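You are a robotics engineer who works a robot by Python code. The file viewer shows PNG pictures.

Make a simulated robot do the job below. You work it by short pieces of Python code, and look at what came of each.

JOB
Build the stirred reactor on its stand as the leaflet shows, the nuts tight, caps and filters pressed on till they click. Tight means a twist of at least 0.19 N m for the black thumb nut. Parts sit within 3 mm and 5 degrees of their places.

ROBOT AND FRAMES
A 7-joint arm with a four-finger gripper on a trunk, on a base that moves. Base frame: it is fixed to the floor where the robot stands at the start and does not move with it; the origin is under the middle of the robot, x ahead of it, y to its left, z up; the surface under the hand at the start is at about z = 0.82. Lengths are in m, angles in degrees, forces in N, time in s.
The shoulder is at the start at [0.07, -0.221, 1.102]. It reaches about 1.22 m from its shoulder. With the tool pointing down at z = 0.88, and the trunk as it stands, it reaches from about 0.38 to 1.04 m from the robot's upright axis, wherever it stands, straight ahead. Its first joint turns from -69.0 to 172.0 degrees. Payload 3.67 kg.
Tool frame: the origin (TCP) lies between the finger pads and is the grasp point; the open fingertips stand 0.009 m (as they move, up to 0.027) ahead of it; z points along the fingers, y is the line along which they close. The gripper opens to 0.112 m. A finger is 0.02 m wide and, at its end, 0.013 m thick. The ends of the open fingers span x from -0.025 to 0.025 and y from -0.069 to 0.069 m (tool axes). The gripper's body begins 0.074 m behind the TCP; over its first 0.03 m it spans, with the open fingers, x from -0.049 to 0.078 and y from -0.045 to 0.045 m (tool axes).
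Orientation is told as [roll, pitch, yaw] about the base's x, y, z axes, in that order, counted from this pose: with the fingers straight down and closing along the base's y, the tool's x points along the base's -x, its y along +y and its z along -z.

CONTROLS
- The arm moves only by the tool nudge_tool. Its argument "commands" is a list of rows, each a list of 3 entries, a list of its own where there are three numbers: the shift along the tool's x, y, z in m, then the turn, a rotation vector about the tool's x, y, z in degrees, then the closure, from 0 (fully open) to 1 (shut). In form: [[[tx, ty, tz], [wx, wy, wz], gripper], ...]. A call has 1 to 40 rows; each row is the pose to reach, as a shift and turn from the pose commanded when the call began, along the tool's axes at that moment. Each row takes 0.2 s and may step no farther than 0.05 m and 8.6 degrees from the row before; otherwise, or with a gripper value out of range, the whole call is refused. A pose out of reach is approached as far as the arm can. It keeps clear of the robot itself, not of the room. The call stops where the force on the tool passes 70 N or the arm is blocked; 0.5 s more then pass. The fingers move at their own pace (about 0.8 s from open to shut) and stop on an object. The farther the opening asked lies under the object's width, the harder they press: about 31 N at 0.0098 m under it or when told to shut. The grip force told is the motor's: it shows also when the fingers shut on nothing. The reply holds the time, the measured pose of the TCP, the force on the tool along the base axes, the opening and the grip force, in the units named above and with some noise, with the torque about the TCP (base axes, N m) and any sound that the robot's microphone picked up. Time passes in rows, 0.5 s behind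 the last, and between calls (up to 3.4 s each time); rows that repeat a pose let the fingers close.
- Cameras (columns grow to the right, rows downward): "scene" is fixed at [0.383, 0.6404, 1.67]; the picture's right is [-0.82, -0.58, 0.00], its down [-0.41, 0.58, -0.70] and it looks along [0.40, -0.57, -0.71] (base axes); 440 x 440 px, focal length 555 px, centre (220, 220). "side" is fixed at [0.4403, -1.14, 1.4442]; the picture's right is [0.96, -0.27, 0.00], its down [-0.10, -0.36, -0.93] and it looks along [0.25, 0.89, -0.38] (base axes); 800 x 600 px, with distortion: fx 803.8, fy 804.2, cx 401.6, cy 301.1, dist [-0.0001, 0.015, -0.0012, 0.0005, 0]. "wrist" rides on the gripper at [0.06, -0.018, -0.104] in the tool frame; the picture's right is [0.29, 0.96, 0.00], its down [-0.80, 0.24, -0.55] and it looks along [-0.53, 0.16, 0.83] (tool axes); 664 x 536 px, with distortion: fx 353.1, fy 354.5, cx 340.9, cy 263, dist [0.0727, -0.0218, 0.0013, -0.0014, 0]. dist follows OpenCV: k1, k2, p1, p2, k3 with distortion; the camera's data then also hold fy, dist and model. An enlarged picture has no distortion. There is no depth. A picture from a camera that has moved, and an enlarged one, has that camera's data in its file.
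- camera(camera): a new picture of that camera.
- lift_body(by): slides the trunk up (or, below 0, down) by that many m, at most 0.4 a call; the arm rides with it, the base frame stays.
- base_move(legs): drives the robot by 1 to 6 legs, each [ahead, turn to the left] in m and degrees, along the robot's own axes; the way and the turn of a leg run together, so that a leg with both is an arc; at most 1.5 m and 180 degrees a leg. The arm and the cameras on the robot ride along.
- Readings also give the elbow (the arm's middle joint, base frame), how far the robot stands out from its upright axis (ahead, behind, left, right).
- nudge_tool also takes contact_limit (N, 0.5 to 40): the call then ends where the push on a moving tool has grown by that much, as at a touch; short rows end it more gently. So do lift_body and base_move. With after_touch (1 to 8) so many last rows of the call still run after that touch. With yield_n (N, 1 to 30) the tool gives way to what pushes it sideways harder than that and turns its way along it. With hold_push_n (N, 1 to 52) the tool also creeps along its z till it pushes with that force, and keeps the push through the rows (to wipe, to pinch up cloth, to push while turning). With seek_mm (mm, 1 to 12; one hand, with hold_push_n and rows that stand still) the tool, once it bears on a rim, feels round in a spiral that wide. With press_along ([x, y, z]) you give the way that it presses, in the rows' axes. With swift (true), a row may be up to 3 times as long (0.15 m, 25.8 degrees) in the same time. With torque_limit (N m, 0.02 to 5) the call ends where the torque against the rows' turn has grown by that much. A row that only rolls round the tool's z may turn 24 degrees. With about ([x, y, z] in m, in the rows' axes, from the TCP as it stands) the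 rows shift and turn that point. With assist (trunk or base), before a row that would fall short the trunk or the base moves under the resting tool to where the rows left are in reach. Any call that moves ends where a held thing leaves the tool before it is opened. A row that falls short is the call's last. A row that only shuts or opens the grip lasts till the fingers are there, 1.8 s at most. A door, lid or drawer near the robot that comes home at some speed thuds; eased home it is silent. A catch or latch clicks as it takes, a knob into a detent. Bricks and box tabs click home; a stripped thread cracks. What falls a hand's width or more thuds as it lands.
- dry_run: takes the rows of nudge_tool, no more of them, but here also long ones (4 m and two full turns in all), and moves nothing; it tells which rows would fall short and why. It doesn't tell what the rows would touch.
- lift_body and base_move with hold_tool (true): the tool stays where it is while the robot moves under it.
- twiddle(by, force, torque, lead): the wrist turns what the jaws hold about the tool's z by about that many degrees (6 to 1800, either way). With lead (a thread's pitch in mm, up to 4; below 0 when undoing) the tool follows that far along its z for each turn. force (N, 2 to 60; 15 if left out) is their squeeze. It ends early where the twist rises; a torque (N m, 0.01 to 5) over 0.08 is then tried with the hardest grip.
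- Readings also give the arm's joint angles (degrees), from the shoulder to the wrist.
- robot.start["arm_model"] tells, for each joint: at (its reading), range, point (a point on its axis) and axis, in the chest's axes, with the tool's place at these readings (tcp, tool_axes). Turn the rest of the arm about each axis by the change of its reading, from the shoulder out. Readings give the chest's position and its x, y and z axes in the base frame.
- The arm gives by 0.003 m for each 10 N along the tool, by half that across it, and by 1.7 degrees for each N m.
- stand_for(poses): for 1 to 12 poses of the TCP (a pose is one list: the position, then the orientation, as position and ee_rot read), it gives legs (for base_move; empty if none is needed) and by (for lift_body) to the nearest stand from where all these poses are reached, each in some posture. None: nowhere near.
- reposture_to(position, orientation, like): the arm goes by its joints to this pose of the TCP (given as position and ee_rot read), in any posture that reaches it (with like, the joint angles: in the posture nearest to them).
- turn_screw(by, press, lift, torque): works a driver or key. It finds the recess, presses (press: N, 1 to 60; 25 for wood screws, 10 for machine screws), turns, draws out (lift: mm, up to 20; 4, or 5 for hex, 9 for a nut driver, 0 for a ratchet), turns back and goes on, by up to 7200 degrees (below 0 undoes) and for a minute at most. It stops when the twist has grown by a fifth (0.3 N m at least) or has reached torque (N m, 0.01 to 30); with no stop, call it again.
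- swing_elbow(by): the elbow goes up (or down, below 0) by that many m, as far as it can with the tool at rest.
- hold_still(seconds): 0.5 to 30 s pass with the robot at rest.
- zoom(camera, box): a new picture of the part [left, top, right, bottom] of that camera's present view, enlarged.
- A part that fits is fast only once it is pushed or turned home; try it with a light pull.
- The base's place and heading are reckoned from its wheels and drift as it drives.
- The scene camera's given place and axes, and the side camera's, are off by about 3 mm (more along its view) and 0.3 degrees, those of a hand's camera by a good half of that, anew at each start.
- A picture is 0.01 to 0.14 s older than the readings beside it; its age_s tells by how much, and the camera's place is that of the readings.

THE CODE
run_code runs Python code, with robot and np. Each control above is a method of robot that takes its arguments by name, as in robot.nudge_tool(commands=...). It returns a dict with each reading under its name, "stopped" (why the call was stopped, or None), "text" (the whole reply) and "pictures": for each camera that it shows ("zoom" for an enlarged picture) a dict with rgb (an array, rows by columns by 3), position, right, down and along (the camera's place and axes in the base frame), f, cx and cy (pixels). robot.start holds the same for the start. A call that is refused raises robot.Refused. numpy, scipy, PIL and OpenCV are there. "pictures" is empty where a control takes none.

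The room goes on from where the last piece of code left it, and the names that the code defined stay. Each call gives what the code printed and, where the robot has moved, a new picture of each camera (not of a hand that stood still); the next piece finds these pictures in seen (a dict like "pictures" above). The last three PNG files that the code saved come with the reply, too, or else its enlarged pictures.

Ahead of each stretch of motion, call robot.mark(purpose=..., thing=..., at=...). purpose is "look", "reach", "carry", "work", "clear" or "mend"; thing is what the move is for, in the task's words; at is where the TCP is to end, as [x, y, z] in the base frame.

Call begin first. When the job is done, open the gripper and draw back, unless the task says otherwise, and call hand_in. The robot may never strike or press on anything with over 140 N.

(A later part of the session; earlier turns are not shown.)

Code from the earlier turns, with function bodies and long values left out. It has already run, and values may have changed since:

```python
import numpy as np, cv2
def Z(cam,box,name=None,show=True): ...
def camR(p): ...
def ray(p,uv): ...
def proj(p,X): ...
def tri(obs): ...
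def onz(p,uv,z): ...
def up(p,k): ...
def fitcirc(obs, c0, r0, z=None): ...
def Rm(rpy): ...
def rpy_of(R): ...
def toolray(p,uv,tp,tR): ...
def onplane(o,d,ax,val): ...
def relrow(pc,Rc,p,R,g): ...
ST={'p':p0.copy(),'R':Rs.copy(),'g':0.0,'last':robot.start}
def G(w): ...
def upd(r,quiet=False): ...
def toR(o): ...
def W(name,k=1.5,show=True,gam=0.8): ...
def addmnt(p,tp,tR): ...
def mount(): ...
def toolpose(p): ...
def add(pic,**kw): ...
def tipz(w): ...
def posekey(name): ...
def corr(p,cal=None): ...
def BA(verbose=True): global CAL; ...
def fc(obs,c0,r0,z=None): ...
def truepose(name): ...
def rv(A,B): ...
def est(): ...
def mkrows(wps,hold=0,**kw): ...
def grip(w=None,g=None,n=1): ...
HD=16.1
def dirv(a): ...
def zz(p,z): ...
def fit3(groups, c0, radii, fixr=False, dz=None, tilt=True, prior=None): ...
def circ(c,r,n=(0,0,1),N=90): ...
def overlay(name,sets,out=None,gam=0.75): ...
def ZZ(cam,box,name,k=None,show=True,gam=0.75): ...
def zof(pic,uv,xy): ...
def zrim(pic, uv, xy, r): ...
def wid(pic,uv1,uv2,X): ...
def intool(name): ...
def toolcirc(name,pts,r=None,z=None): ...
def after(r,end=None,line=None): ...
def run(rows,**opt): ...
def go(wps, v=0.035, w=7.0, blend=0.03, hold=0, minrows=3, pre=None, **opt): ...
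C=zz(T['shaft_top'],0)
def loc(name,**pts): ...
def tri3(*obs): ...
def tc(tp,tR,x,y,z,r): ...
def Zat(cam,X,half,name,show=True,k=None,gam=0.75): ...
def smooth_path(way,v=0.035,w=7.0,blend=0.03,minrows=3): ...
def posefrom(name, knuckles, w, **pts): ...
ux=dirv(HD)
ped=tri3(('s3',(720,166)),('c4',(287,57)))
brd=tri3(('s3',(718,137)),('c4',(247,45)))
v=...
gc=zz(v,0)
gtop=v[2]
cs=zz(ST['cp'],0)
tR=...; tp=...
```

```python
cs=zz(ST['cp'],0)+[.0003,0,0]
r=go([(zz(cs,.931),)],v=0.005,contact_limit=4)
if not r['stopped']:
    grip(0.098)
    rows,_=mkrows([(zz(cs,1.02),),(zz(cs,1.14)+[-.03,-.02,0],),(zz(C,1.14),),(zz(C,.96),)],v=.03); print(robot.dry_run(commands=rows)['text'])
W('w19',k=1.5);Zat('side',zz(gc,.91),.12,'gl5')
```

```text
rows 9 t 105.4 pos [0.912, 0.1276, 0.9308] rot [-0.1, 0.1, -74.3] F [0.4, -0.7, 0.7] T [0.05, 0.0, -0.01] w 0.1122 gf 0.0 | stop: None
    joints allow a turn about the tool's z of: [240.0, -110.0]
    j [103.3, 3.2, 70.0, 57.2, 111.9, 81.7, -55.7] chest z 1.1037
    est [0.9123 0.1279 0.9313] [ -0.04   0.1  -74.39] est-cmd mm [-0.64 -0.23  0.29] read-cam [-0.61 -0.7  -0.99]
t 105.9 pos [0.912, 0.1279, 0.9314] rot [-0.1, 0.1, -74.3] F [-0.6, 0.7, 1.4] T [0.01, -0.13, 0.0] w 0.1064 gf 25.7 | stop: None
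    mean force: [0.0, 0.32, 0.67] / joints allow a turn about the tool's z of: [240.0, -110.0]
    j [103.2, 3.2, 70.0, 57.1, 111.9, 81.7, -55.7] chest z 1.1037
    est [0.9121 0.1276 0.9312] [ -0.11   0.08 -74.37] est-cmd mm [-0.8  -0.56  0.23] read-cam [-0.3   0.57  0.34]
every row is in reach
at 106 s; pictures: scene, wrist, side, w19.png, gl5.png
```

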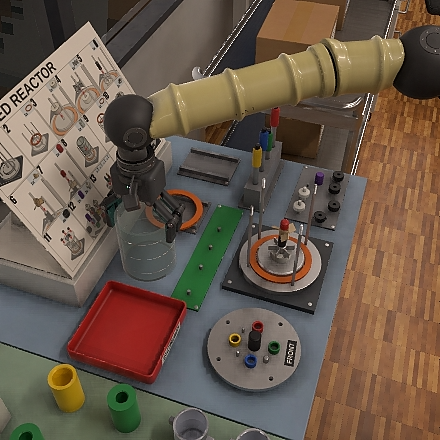

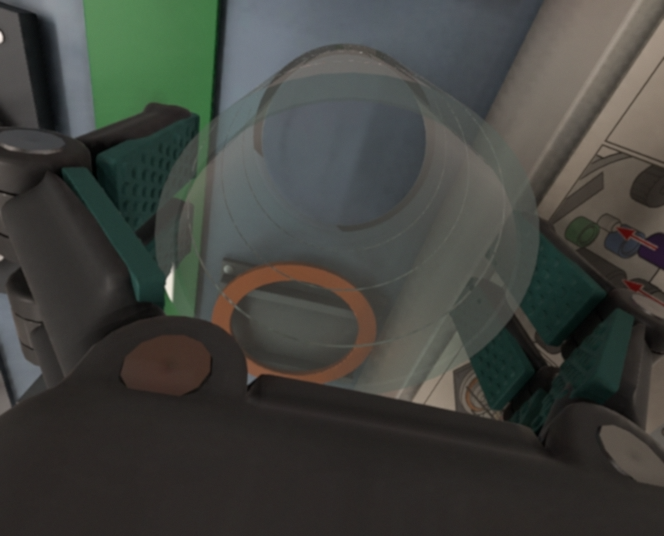

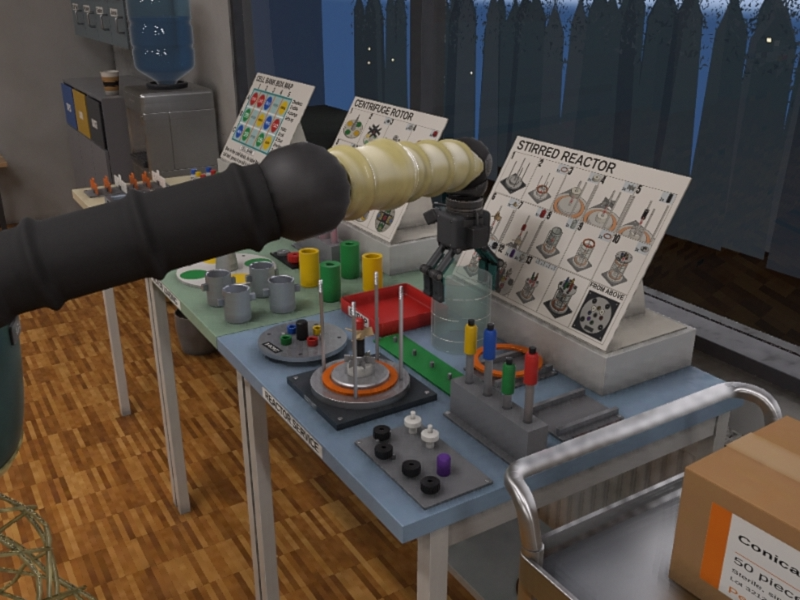

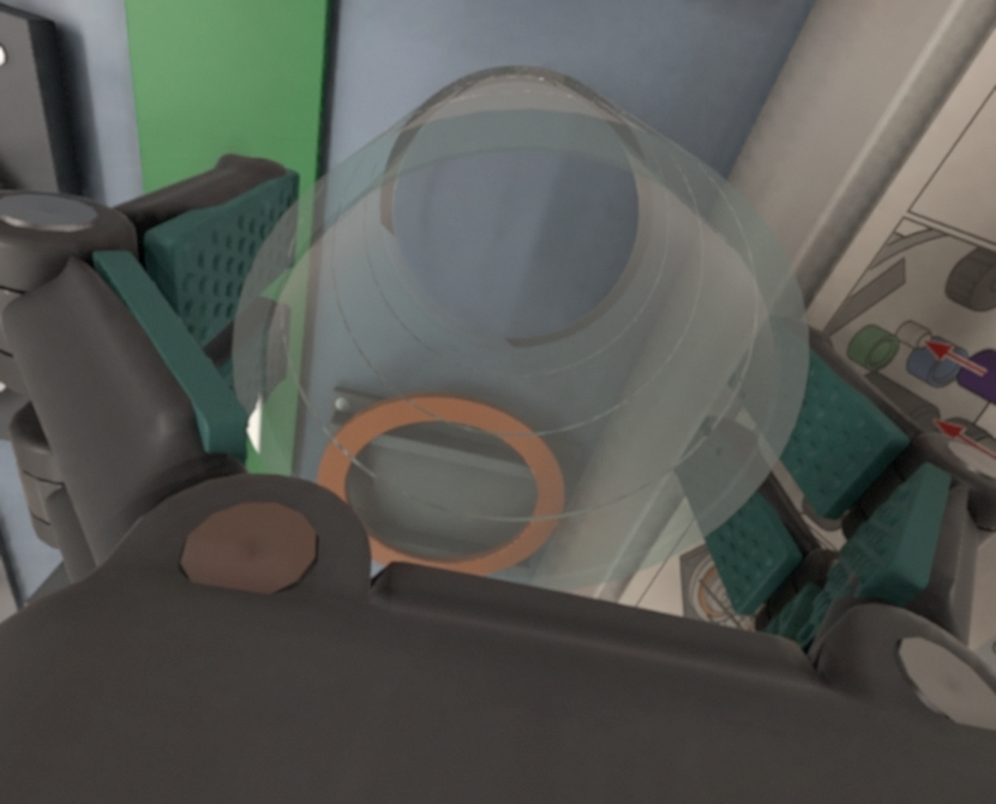

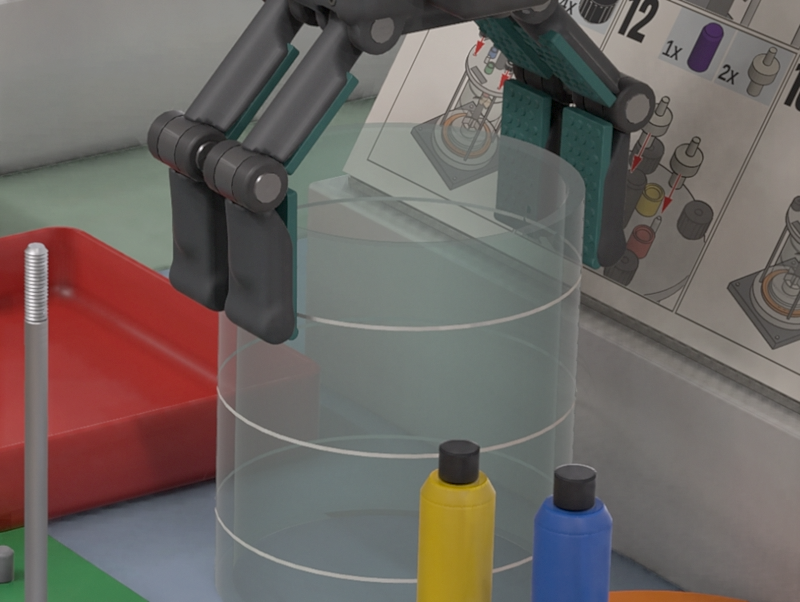

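```python
cc=zz(C+[.0005,.0005,0],0)
robot.mark(purpose='carry',thing='glass cylinder',at=list(zz(cc,.96)))
go([(zz(cs,1.03),),(zz(cs,1.15)+[-.04,-.025,0],),(zz(cc,1.15),),(zz(cc,1.128),)],blend=0.045,v=0.028)
W('w20',k=2);Zat('scene',zz(C,1.06),.12,'gl6');Zat('side',zz(C,1.06),.14,'gl7')
```

```text
rows 21 t 110.5 pos [0.693, -0.008, 1.1269] rot [-0.1, 0.2, -74.3] F [-0.4, 0.0, -5.2] T [0.03, 0.01, -0.01] w 0.1064 gf 25.2 | stop: None
    joints allow a turn about the tool's z of: [240.0, -140.0]
    j [122.4, 28.4, 75.9, 99.5, 118.4, 87.9, -38.7] chest z 1.1037
    est [ 0.6924 -0.0083  1.127 ] [ -0.11   0.12 -74.33] est-cmd mm [ 0.1  -0.09 -0.98] read-cam [ 1.19  0.57 -0.23]
at 111 s; pictures: scene, wrist, side, w20.png, gl6.png, gl7.png
```

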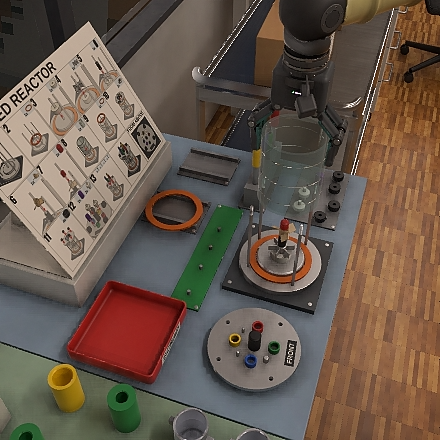

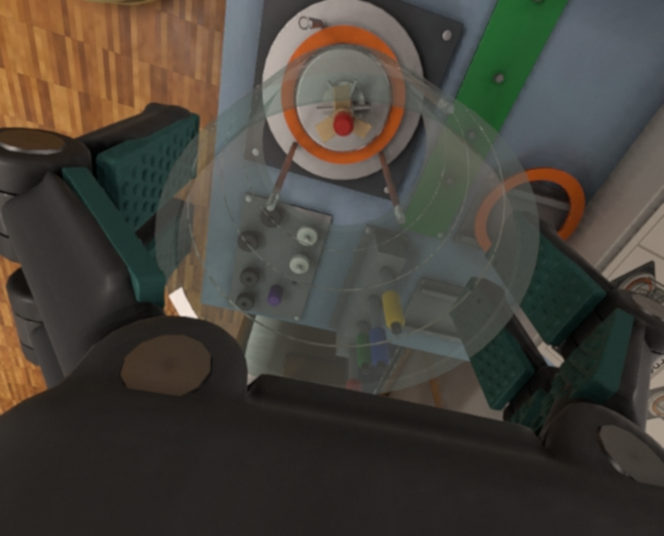

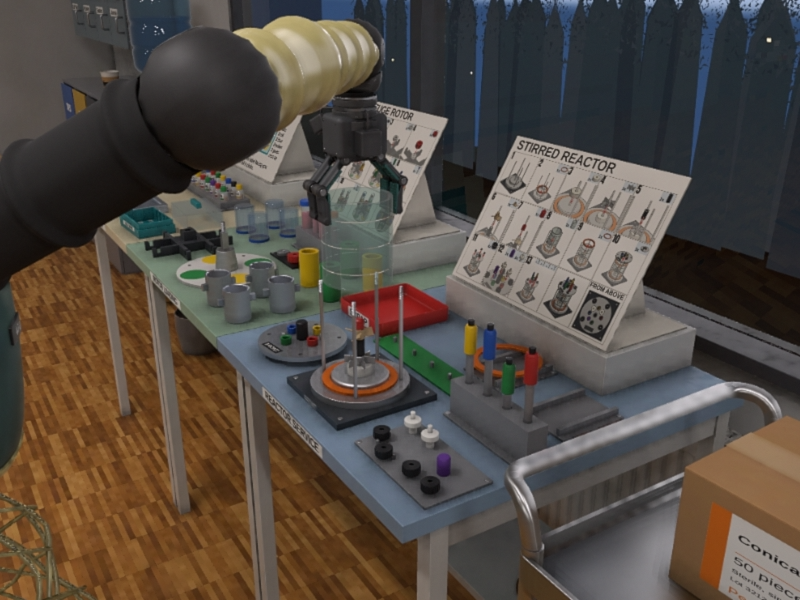

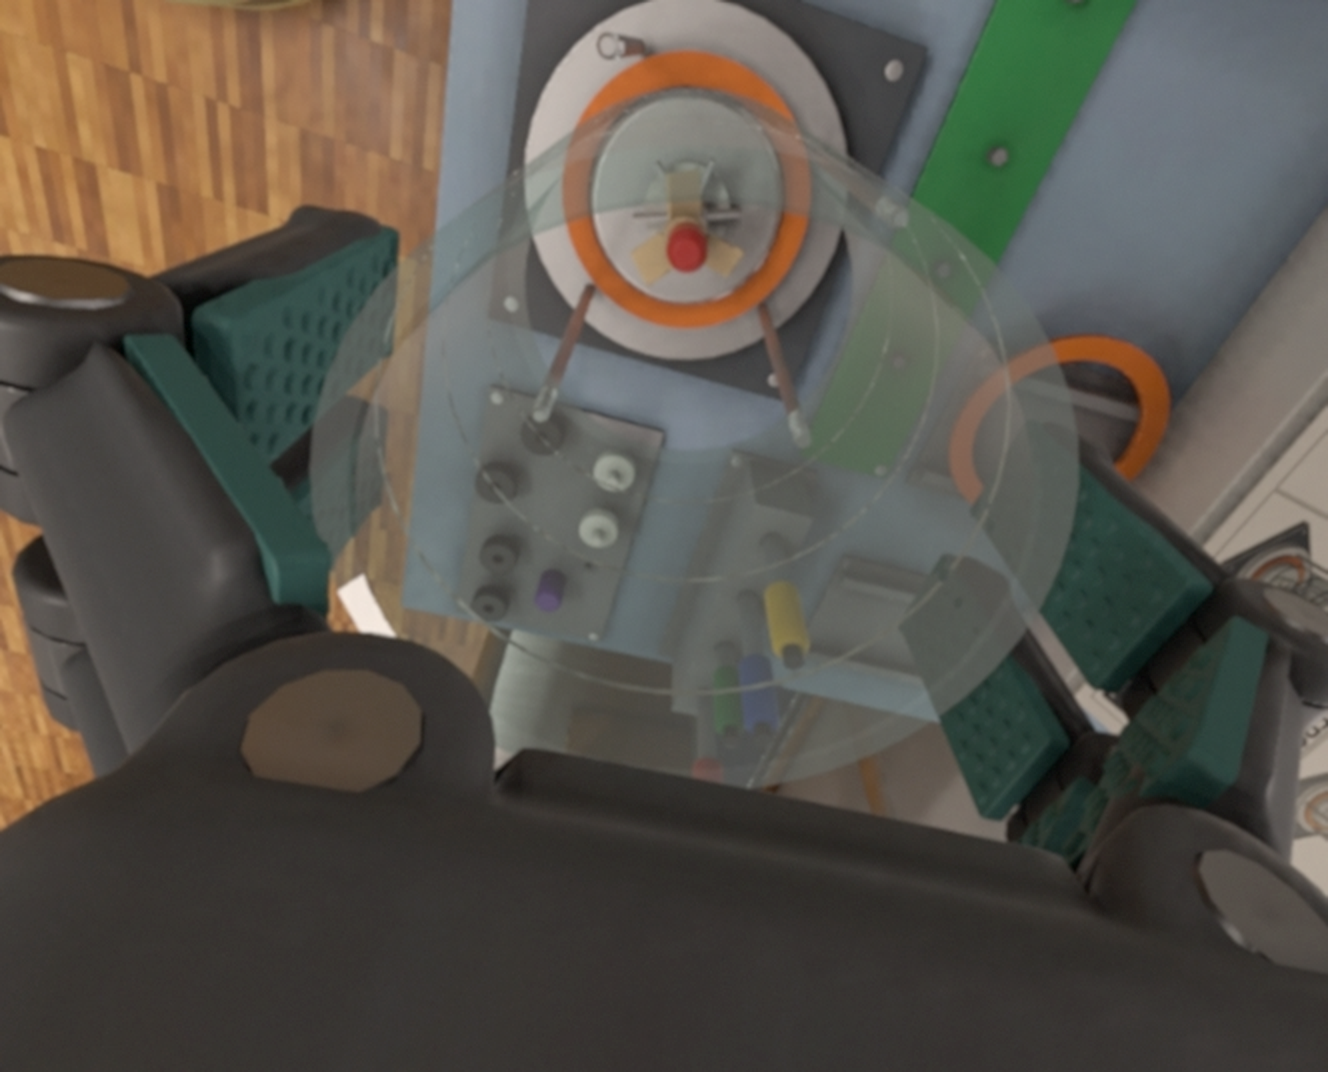

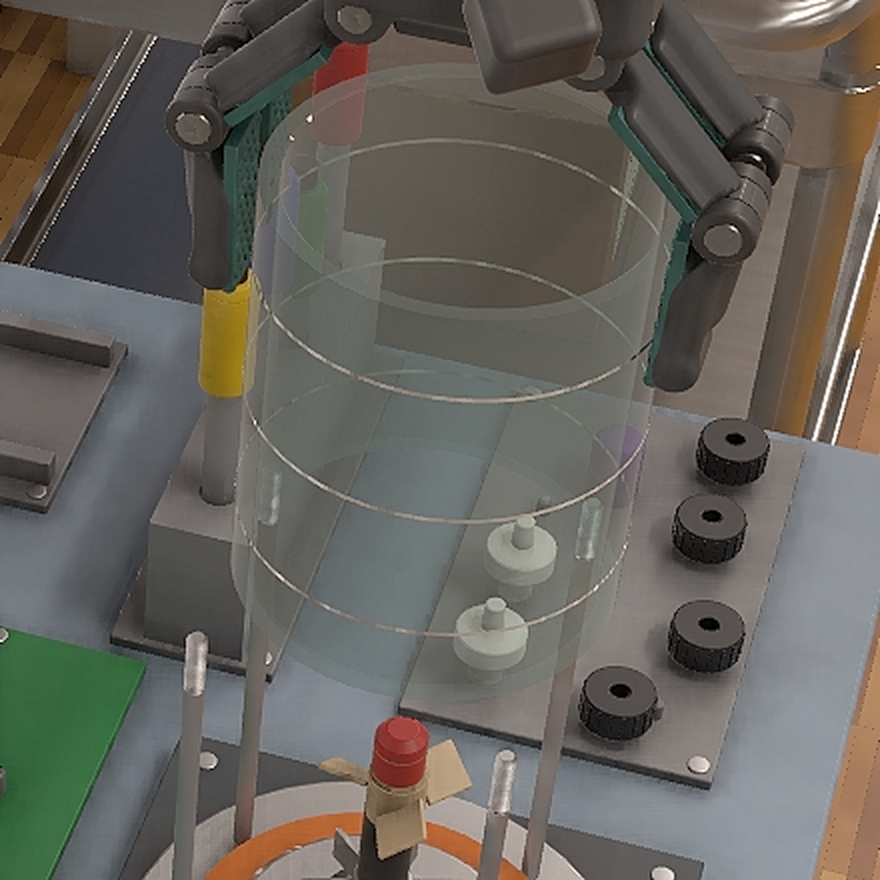

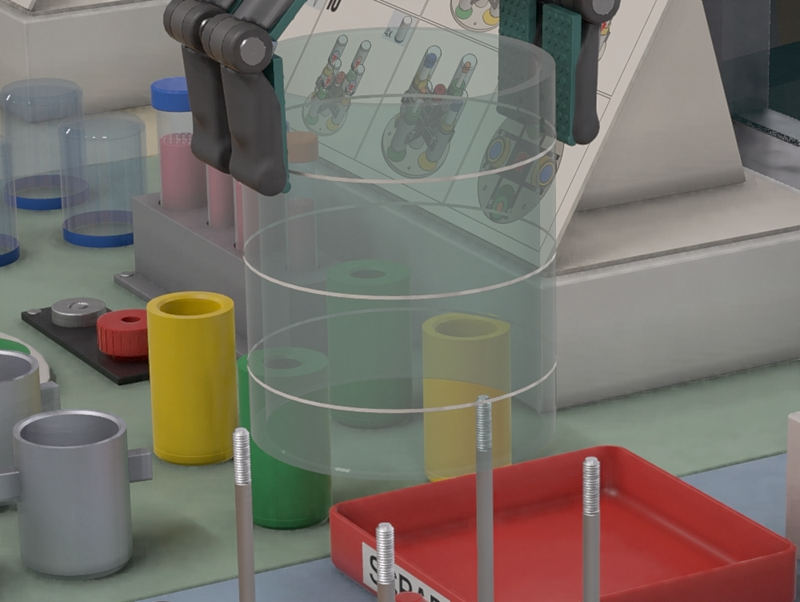

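```python
from scipy.ndimage import map_coordinates, gaussian_filter
def ridgepts(name,c,r,half=9,span=70,N=24):
    # bright line of the near side of a level ring
    q=corr(name); g=gaussian_filter(q['rgb'].astype(float).mean(2),1.0); az=np.arctan2(*(q['position']-c)[[1,0]]); out=[]
    for a in az+np.radians(np.linspace(-span,span,N)):
        P=lambda a:c+r*np.array([np.cos(a),np.sin(a),0]); u=proj(q,P(a))[0]; t=proj(q,P(a+.01))[0]-u; n=np.array([-t[1],t[0]])/np.linalg.norm(t); t/=np.linalg.norm(t)
        s=np.arange(-half,half+.01,.25); pr=sum(map_coordinates(g,[u[1]+s*n[1]+k*t[1]-.5,u[0]+s*n[0]+k*t[0]-.5],order=1) for k in (-3,0,3))/3
        sc=pr[16:-16]-np.maximum(pr[:-32],pr[32:]); i=sc.argmax()
        if sc[i]>6: out.append(tuple(u+s[16+i]*n))
    return out
def glassfit(pics,c0,z0):
    groups=[[(n,ridgepts(n,zz(c0,z0+dz),.0541,half=13)) for n in pics] for dz in (0,.04,.08)]
    print([[len(p) for _,p in g] for g in groups])
    v=fit3(groups,zz(c0,z0),[.0541]*3,fixr=True,dz=[0,.04,.08]); b=v[:3]-.025*np.array([v[3],v[4],1]); print('bottom centre',b,'off mm',np.round((b-C)[:2]*1000,2)); return v
v0=glassfit(['gl1','gl2'],gc,.8436)
v=glassfit(['gl6','gl7'],C,1.0394)
```

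```text
[[22, 16], [23, 22], [24, 24]]
centre [0.913 0.128 0.843] axis lean deg (x,y) [-0.02 -0.09] r [] rms 0.16
bottom centre [0.913 0.128 0.818] off mm [221.15 136.73]
[[21, 24], [23, 24], [22, 19]]
centre [ 0.6916 -0.0085  1.0393] axis lean deg (x,y) [ 0.07 -0.09] r [] rms 0.31
bottom centre [ 0.6916 -0.0084  1.0143] off mm [-0.24  0.27]
at 111 s; pictures: none, as the robot has not moved
```

```python
go([(zz(cc,1.05),),(zz(cc,.978),)],v=0.02)
Zat('scene',zz(C,.90),.12,'gl8',show=False);Zat('side',zz(C,.90),.14,'gl9',show=False)
v=glassfit(['gl8','gl9'],C,ST['ep'][2]-.1127+.025)
d=C-zz(v,0)
if np.linalg.norm(d)<0.002:
    cc=cc+0.5*d
    go([(zz(cc,.9570),)],v=0.003,contact_limit=8)
Zat('scene',zz(C,.90),.12,'t1');Zat('side',zz(C,.87),.10,'t2')
```

```text
rows 12 t 113.3 pos [0.6921, -0.0085, 0.9779] rot [-0.1, 0.2, -74.3] F [0.4, -0.6, -4.8] T [0.03, 0.01, 0.0] w 0.1064 gf 25.0 | stop: None
    joints allow a turn about the tool's z of: [240.0, -140.0]
    j [115.0, 28.8, 69.8, 105.6, 109.6, 77.4, -35.1] chest z 1.1037
    est [ 0.6922 -0.0087  0.9773] [ -0.15   0.18 -74.29] est-cmd mm [-0.13 -0.48 -0.68] read-cam [-0.16  0.35  1.15]
[[17, 22], [19, 23], [19, 18]]
centre [ 0.6915 -0.0093  0.8883] axis lean deg (x,y) [-0.05  0.06] r [] rms 0.3
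bottom centre [ 0.6915 -0.0093  0.8633] off mm [-0.28 -0.63]
rows 10 t 115.8 pos [0.6915, -0.0074, 0.9598] rot [-0.1, 0.1, -74.3] F [0.4, -0.5, -4.6] T [-0.01, 0.01, -0.01] w 0.1064 gf 24.9 | stop: stopped in row 10: the force on the tool changed by as much as was asked; the commanded pose now lies on the row's line, as far along as the tool got
    joints allow a turn about the tool's z of: [240.0, -140.0] / stopped in row 10: the force on the tool changed by as much as was asked; the commanded pose now lies on the row's line, as far along as the tool got
    j [114.2, 28.6, 69.1, 105.8, 108.6, 76.4, -34.7] chest z 1.1036
    est [ 0.6914 -0.0079  0.9606] [ -0.12   0.1  -74.33] est-cmd mm [-1.03 -0.   -0.01] read-cam [ 0.18  1.09 -1.57]
at 116 s; pictures: scene, wrist, side, t1.png, t2.png
```

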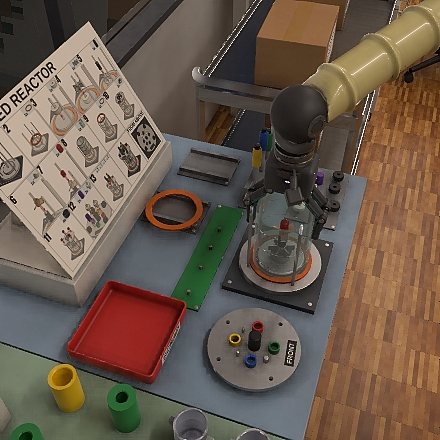

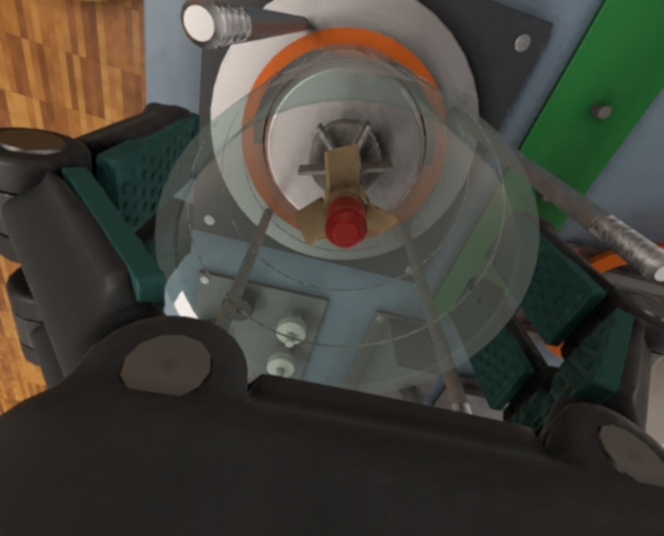

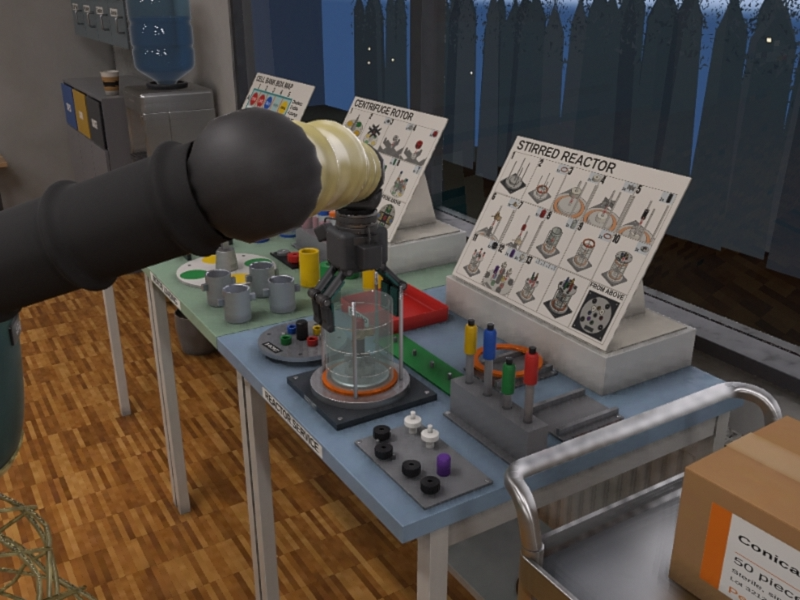

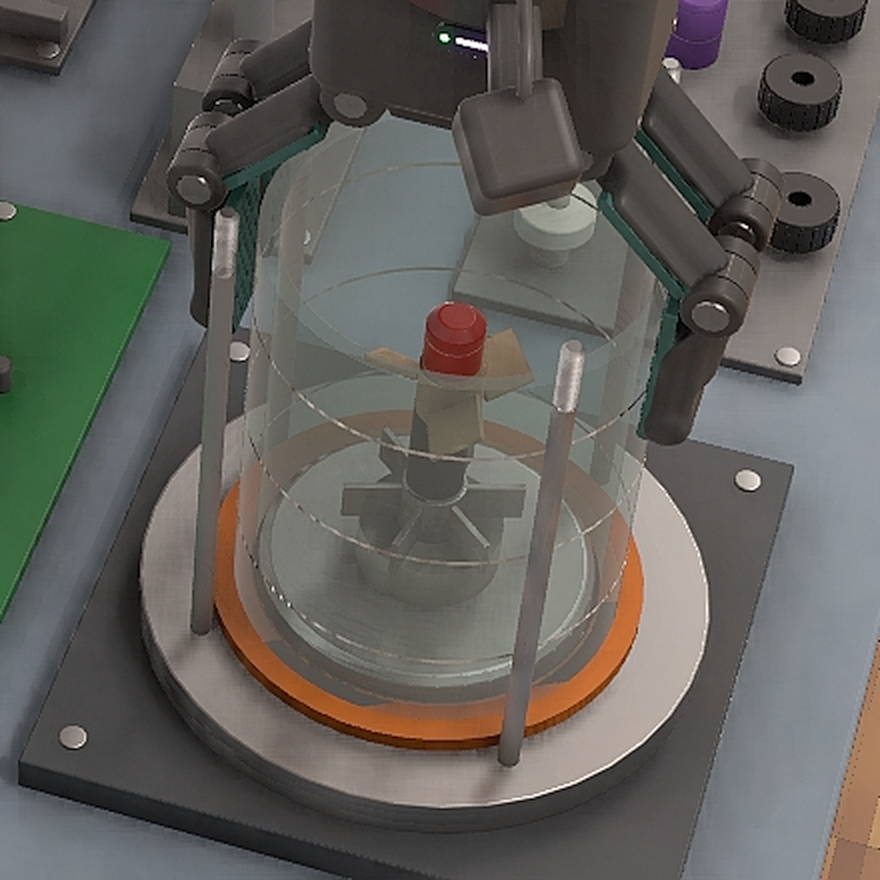

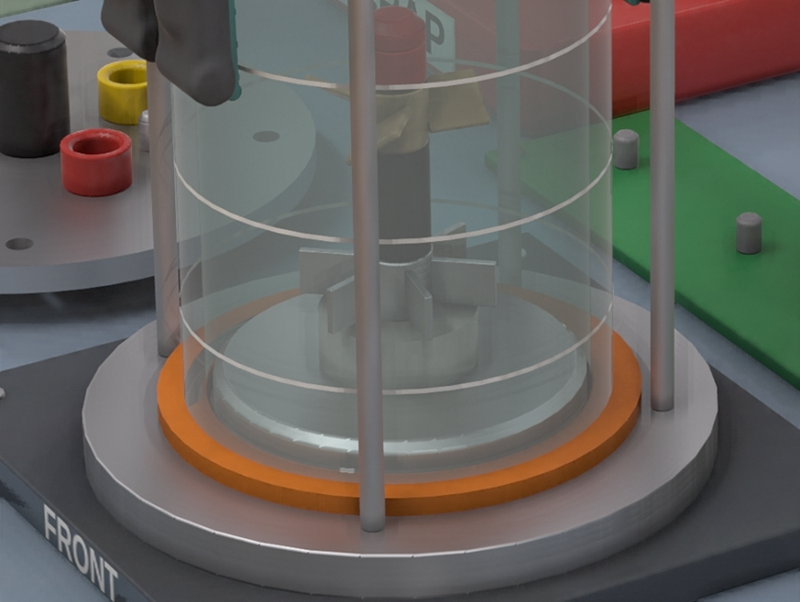

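```python
v=glassfit(['t1','t2'],C,.872)
vA=fit3([[('c4',[(84,595),(541,595),(320,435),(320,753)]),('s3',[(403,180),(220,94),(290,250),(59,170)]),('w1b',[(291,712),(638,715),(460,585)])],[('c4',[(131,595),(494,595),(320,465),(320,721)]),('s3',[(220,111),(290,232),(82,170)])]],[.951,0,.839],[.06,.048],tilt=False)
cs=zz(ST['cp'],0)
run([[[0,0,.0015],[0,0,0],ST['g']]])
robot.mark(purpose='clear',thing='glass cylinder',at=list(zz(cs,1.03)))
go([(zz(cs,1.03),)],v=0.012,pre=0.112)
pA=zz(zz(vA,0)-0.0505*dirv(16),.8608)
robot.mark(purpose='reach',thing='upper orange gasket',at=list(pA))
go([(zz(cs,1.045)+[.05,0,0],-74,G(.10)),(zz(pA,1.04),-74,G(.04)),(zz(pA,.92),),(pA,)],blend=0.045,v=0.03)
ZZ('wrist',[200,50,660,390],'w21');Zat('scene',zz(pA,.86),.085,'t3');Zat('side',zz(C,.9),.13,'t4',show=False);Zat('scene',zz(C,.9),.12,'t5',show=False)
v=glassfit(['t5','t4'],C,.872)
```

```text
[[16, 23], [18, 23], [20, 17]]
centre [ 0.6916 -0.0079  0.8724] axis lean deg (x,y) [-0.02 -0.23] r [] rms 0.41
bottom centre [ 0.6916 -0.0078  0.8474] off mm [-0.21  0.85]
centre [ 0.9508 -0.0007  0.8388] axis lean deg (x,y) [-0.  0.] r [0.0606 0.0487] rms 1.04
rows 1 t 116.1 pos [0.6914, -0.0073, 0.9598] rot [-0.1, 0.1, -74.3] F [1.5, -1.0, -1.4] T [-0.04, -0.03, -0.02] w 0.1064 gf 25.3 | stop: None
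    joints allow a turn about the tool's z of: [240.0, -140.0]
    j [114.2, 28.6, 69.0, 105.8, 108.6, 76.4, -34.6] chest z 1.1037
    est [ 0.6914 -0.0078  0.9606] [ -0.11   0.08 -74.35] est-cmd mm [-1.07  0.13  1.49] read-cam [ 0.07  1.02 -1.56]
rows 10 t 118.7 pos [0.6911, -0.0087, 1.0314] rot [-0.1, 0.1, -74.3] F [0.6, 0.3, 0.2] T [-0.01, -0.04, 0.02] w 0.1119 gf 0.1 | stop: None
    joints allow a turn about the tool's z of: [240.0, -140.0]
    j [118.3, 28.8, 71.6, 104.1, 113.2, 80.7, -36.4] chest z 1.1037
    est [ 0.6909 -0.0079  1.0312] [ -0.11   0.23 -74.37] est-cmd mm [-1.52  0.07  1.23] read-cam [ 0.36 -1.66  0.33]
rows 18 t 122.4 pos [0.9014, -0.015, 0.8627] rot [0.0, 0.0, -74.2] F [0.0, 0.8, 3.6] T [0.12, -0.05, -0.02] w 0.0394 gf 0.4 | stop: None
    joints allow a turn about the tool's z of: [250.0, -110.0]
    j [101.8, 17.4, 66.9, 70.9, 107.5, 75.8, -56.7] chest z 1.1038
    est [ 0.901  -0.0153  0.863 ] [  0.01  -0.09 -74.23] est-cmd mm [-1.33 -0.68  2.23] read-cam [ 0.86  0.6  -0.65]
[[19, 22], [18, 23], [20, 23]]
centre [ 0.6913 -0.0083  0.8723] axis lean deg (x,y) [ 0.12 -0.04] r [] rms 0.31
bottom centre [ 0.6912 -0.0082  0.8473] off mm [-0.57  0.45]
at 122 s; pictures: scene, wrist, side, w21.png, t3.png
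```

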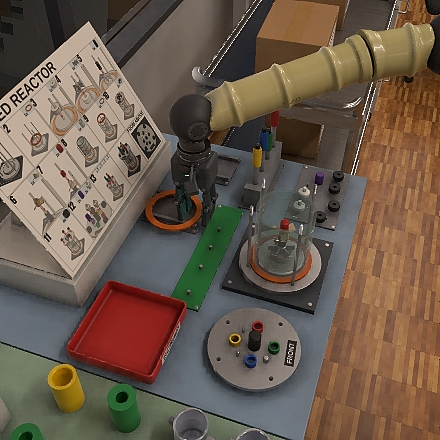

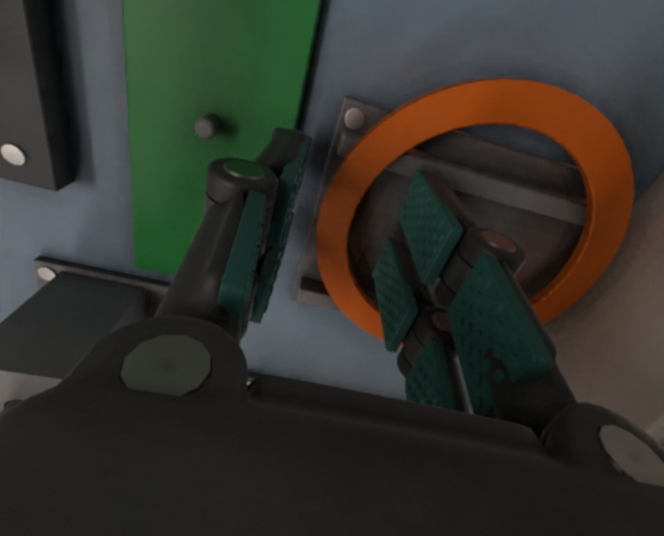

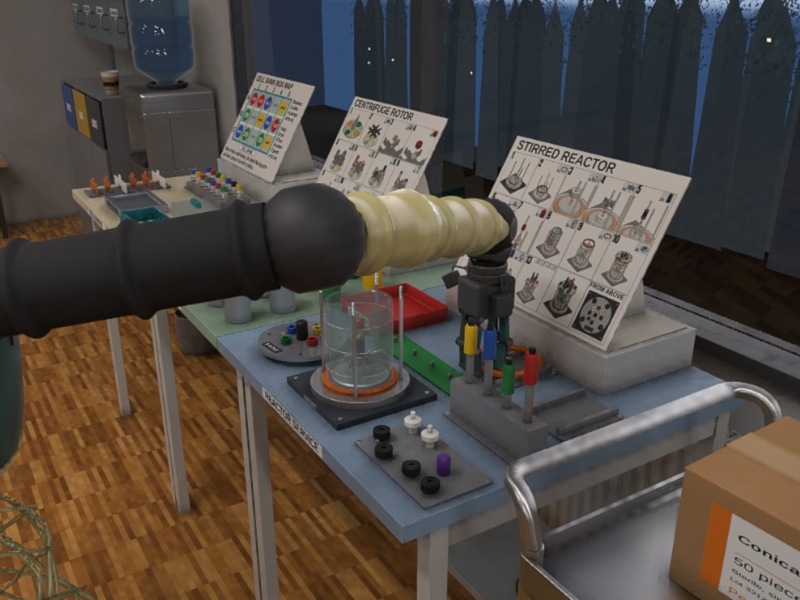

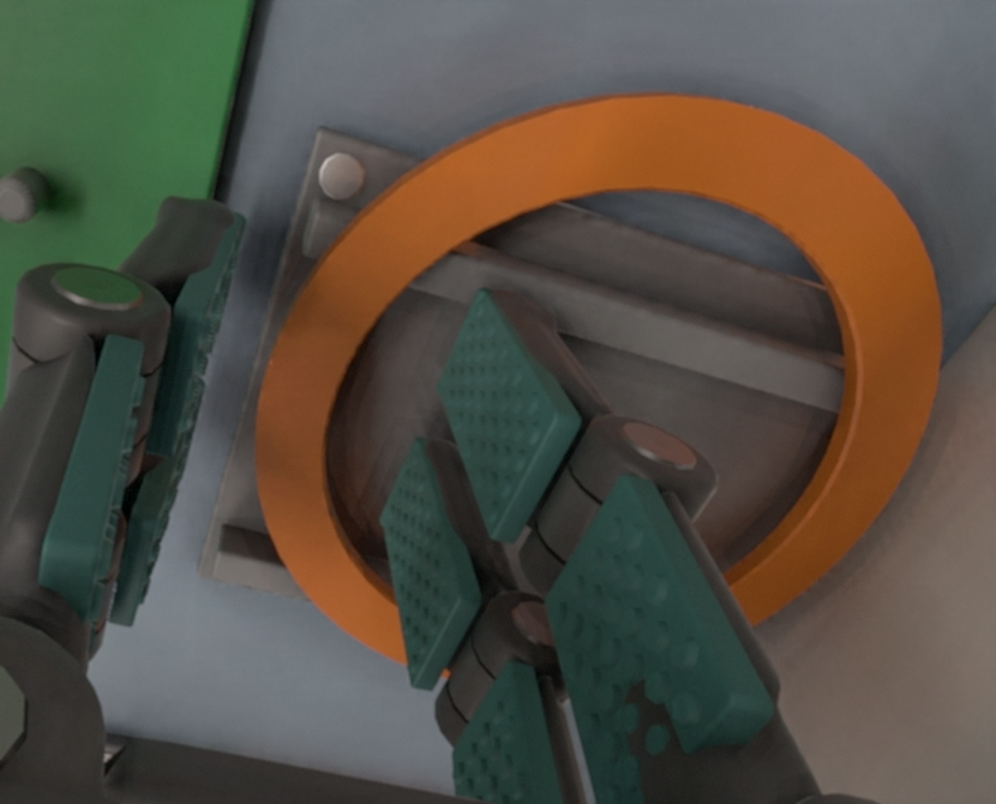

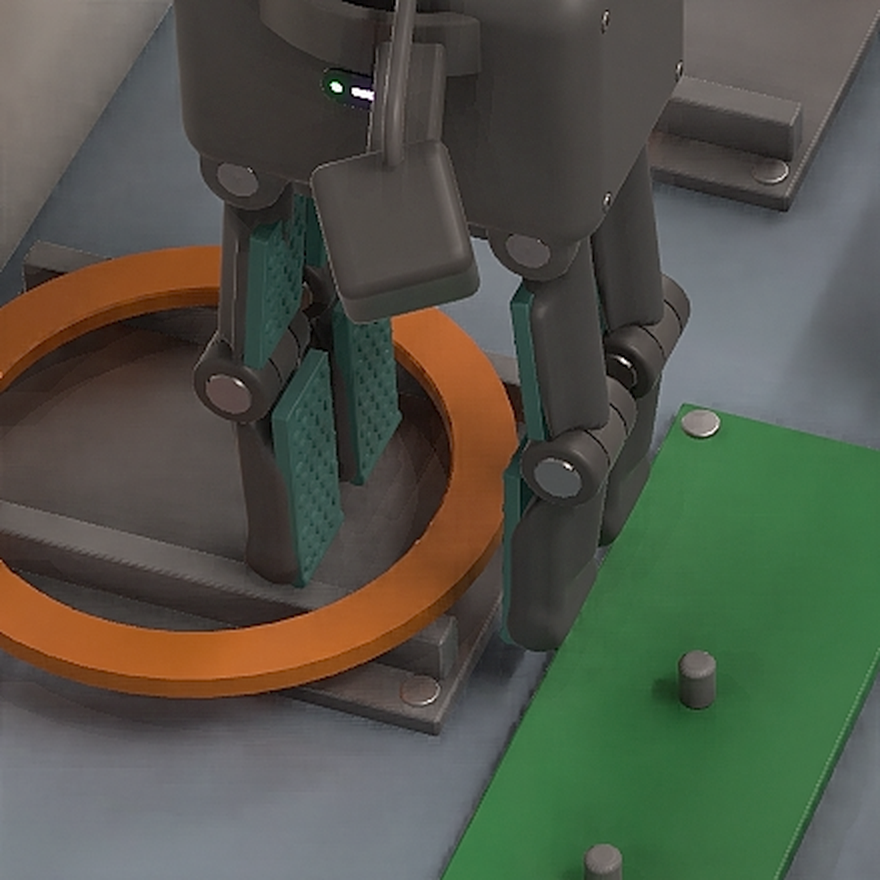

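```python
hp=toolcirc('w21',[(256,430),(942,340),(655,95),(400,662),(860,540),(370,210),(860,160)],r=.0604)
tp,tR=posefrom('w21',[('t3',1,1,(229,394)),('t3',1,-1,(560,479))],.0394,ringAs=(342,176))
print(tR.T@(zz(vA,.839)-tp)*1000)
run([[[hp[0]*.5,(hp[1]-.0505)*.5,-.0022],[0,0,0],ST['g']]])
grip(0.011)
ZZ('wrist',[200,30,660,390],'w22')
```

```text
in tool mm [ 1.43 49.97 22.26 60.4 ] rms 0.17
loc [ 0.9014 -0.0149  0.8626] [  0.02  -0.1  -74.23] shift mm [ 0.89  0.71 -0.74] max res 1.8 true-cmd [-0.85 -0.26  1.8 ]
[ 0.263  51.3808 23.6211]
rows 1 t 123.2 pos [0.9022, -0.0138, 0.8627] rot [0.0, -0.1, -74.2] F [-0.3, 0.0, -0.7] T [0.01, 0.01, 0.0] w 0.0394 gf 0.2 | stop: None
    joints allow a turn about the tool's z of: [250.0, -110.0]
    j [101.9, 17.2, 66.9, 70.7, 107.6, 76.0, -56.7] chest z 1.1037
    est [ 0.9016 -0.0135  0.8628] [ -0.16  -0.16 -74.15] est-cmd mm [-0.21  0.53 -0.17] read-cam [ 1.13 -0.66 -0.26]
t 123.7 pos [0.9025, -0.0141, 0.8626] rot [0.0, -0.1, -74.2] F [0.4, -0.4, 1.3] T [-0.02, 0.04, -0.02] w 0.019 gf 24.0 | stop: None
    mean force: [0.1, 0.3, 0.66] / joints allow a turn about the tool's z of: [250.0, -110.0]
    j [101.8, 17.2, 66.9, 70.7, 107.6, 76.0, -56.8] chest z 1.1037
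    est [ 0.9019 -0.0137  0.8627] [ -0.17  -0.16 -74.16] est-cmd mm [ 0.09  0.27 -0.27] read-cam [ 1.13 -0.73 -0.25]
at 124 s; pictures: scene, wrist, side, w22.png
```

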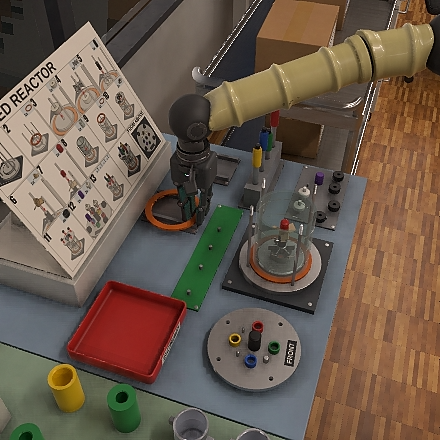

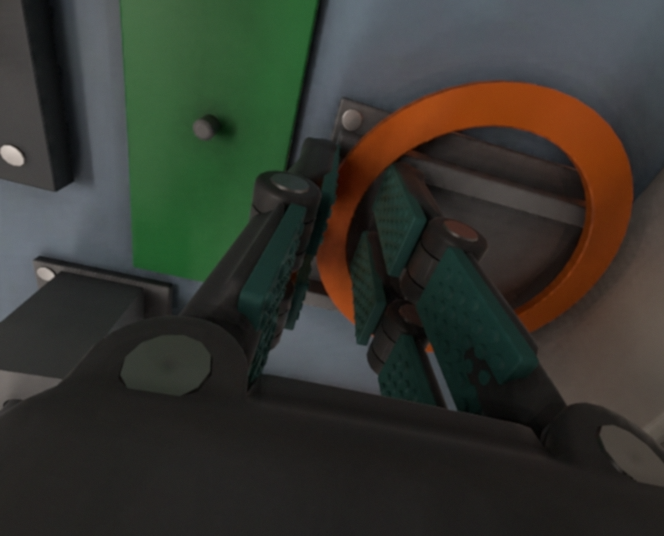

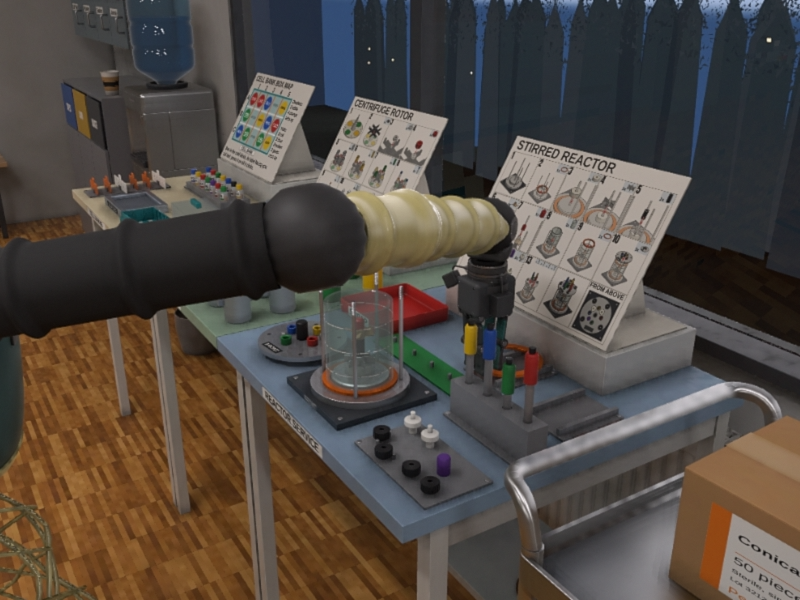

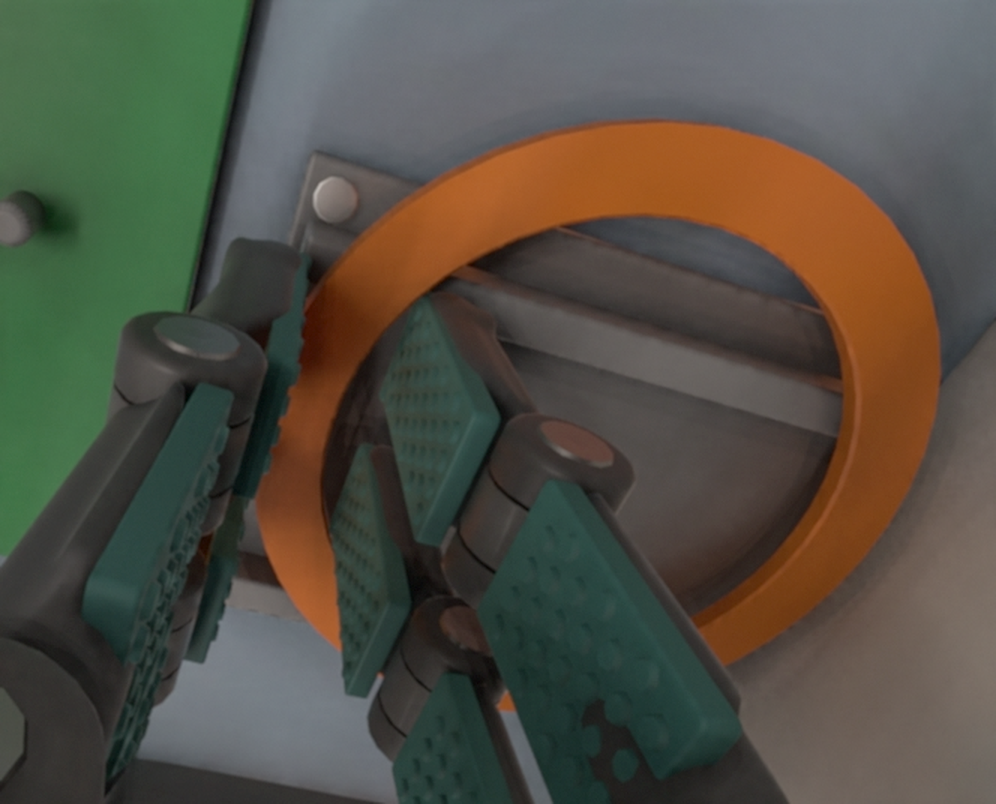

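```python
hp=toolcirc('w22',[(256,490),(940,380),(655,121),(340,645),(860,570),(370,230),(860,182)],r=.0604)
Cg=np.array([.6915,-.0084,0])
tr=zz(Cg-Rm([0,0,-74])@np.array([hp[0],hp[1],0]),0)
robot.mark(purpose='carry',thing='upper orange gasket',at=list(zz(tr,1.005)))
go([(zz(ST['cp'],1.06),),(zz(tr,1.06),),(zz(tr,1.036),)],blend=0.05,v=0.03)
ZZ('wrist',[200,30,660,390],'w23');Zat('scene',zz(C,1.0),.085,'b1');Zat('side',zz(C,1.0),.09,'b2')
```

```text
in tool mm [ 1.29 50.28 21.85 60.4 ] rms 0.59
rows 21 t 128.4 pos [0.6424, -0.0245, 1.0373] rot [-0.1, -0.1, -74.2] F [0.1, 1.0, 0.3] T [-0.01, 0.04, -0.02] w 0.019 gf 18.5 | stop: None
    joints allow a turn about the tool's z of: [240.0, -140.0]
    j [120.4, 32.1, 72.0, 111.2, 113.7, 80.7, -32.8] chest z 1.1018
    est [ 0.6422 -0.0243  1.0369] [ -0.22   0.01 -74.3 ] est-cmd mm [-1.34 -0.8   0.92] read-cam [ 0.43 -0.41  0.75]
at 128 s; pictures: scene, wrist, side, w23.png, b1.png, b2.png
```

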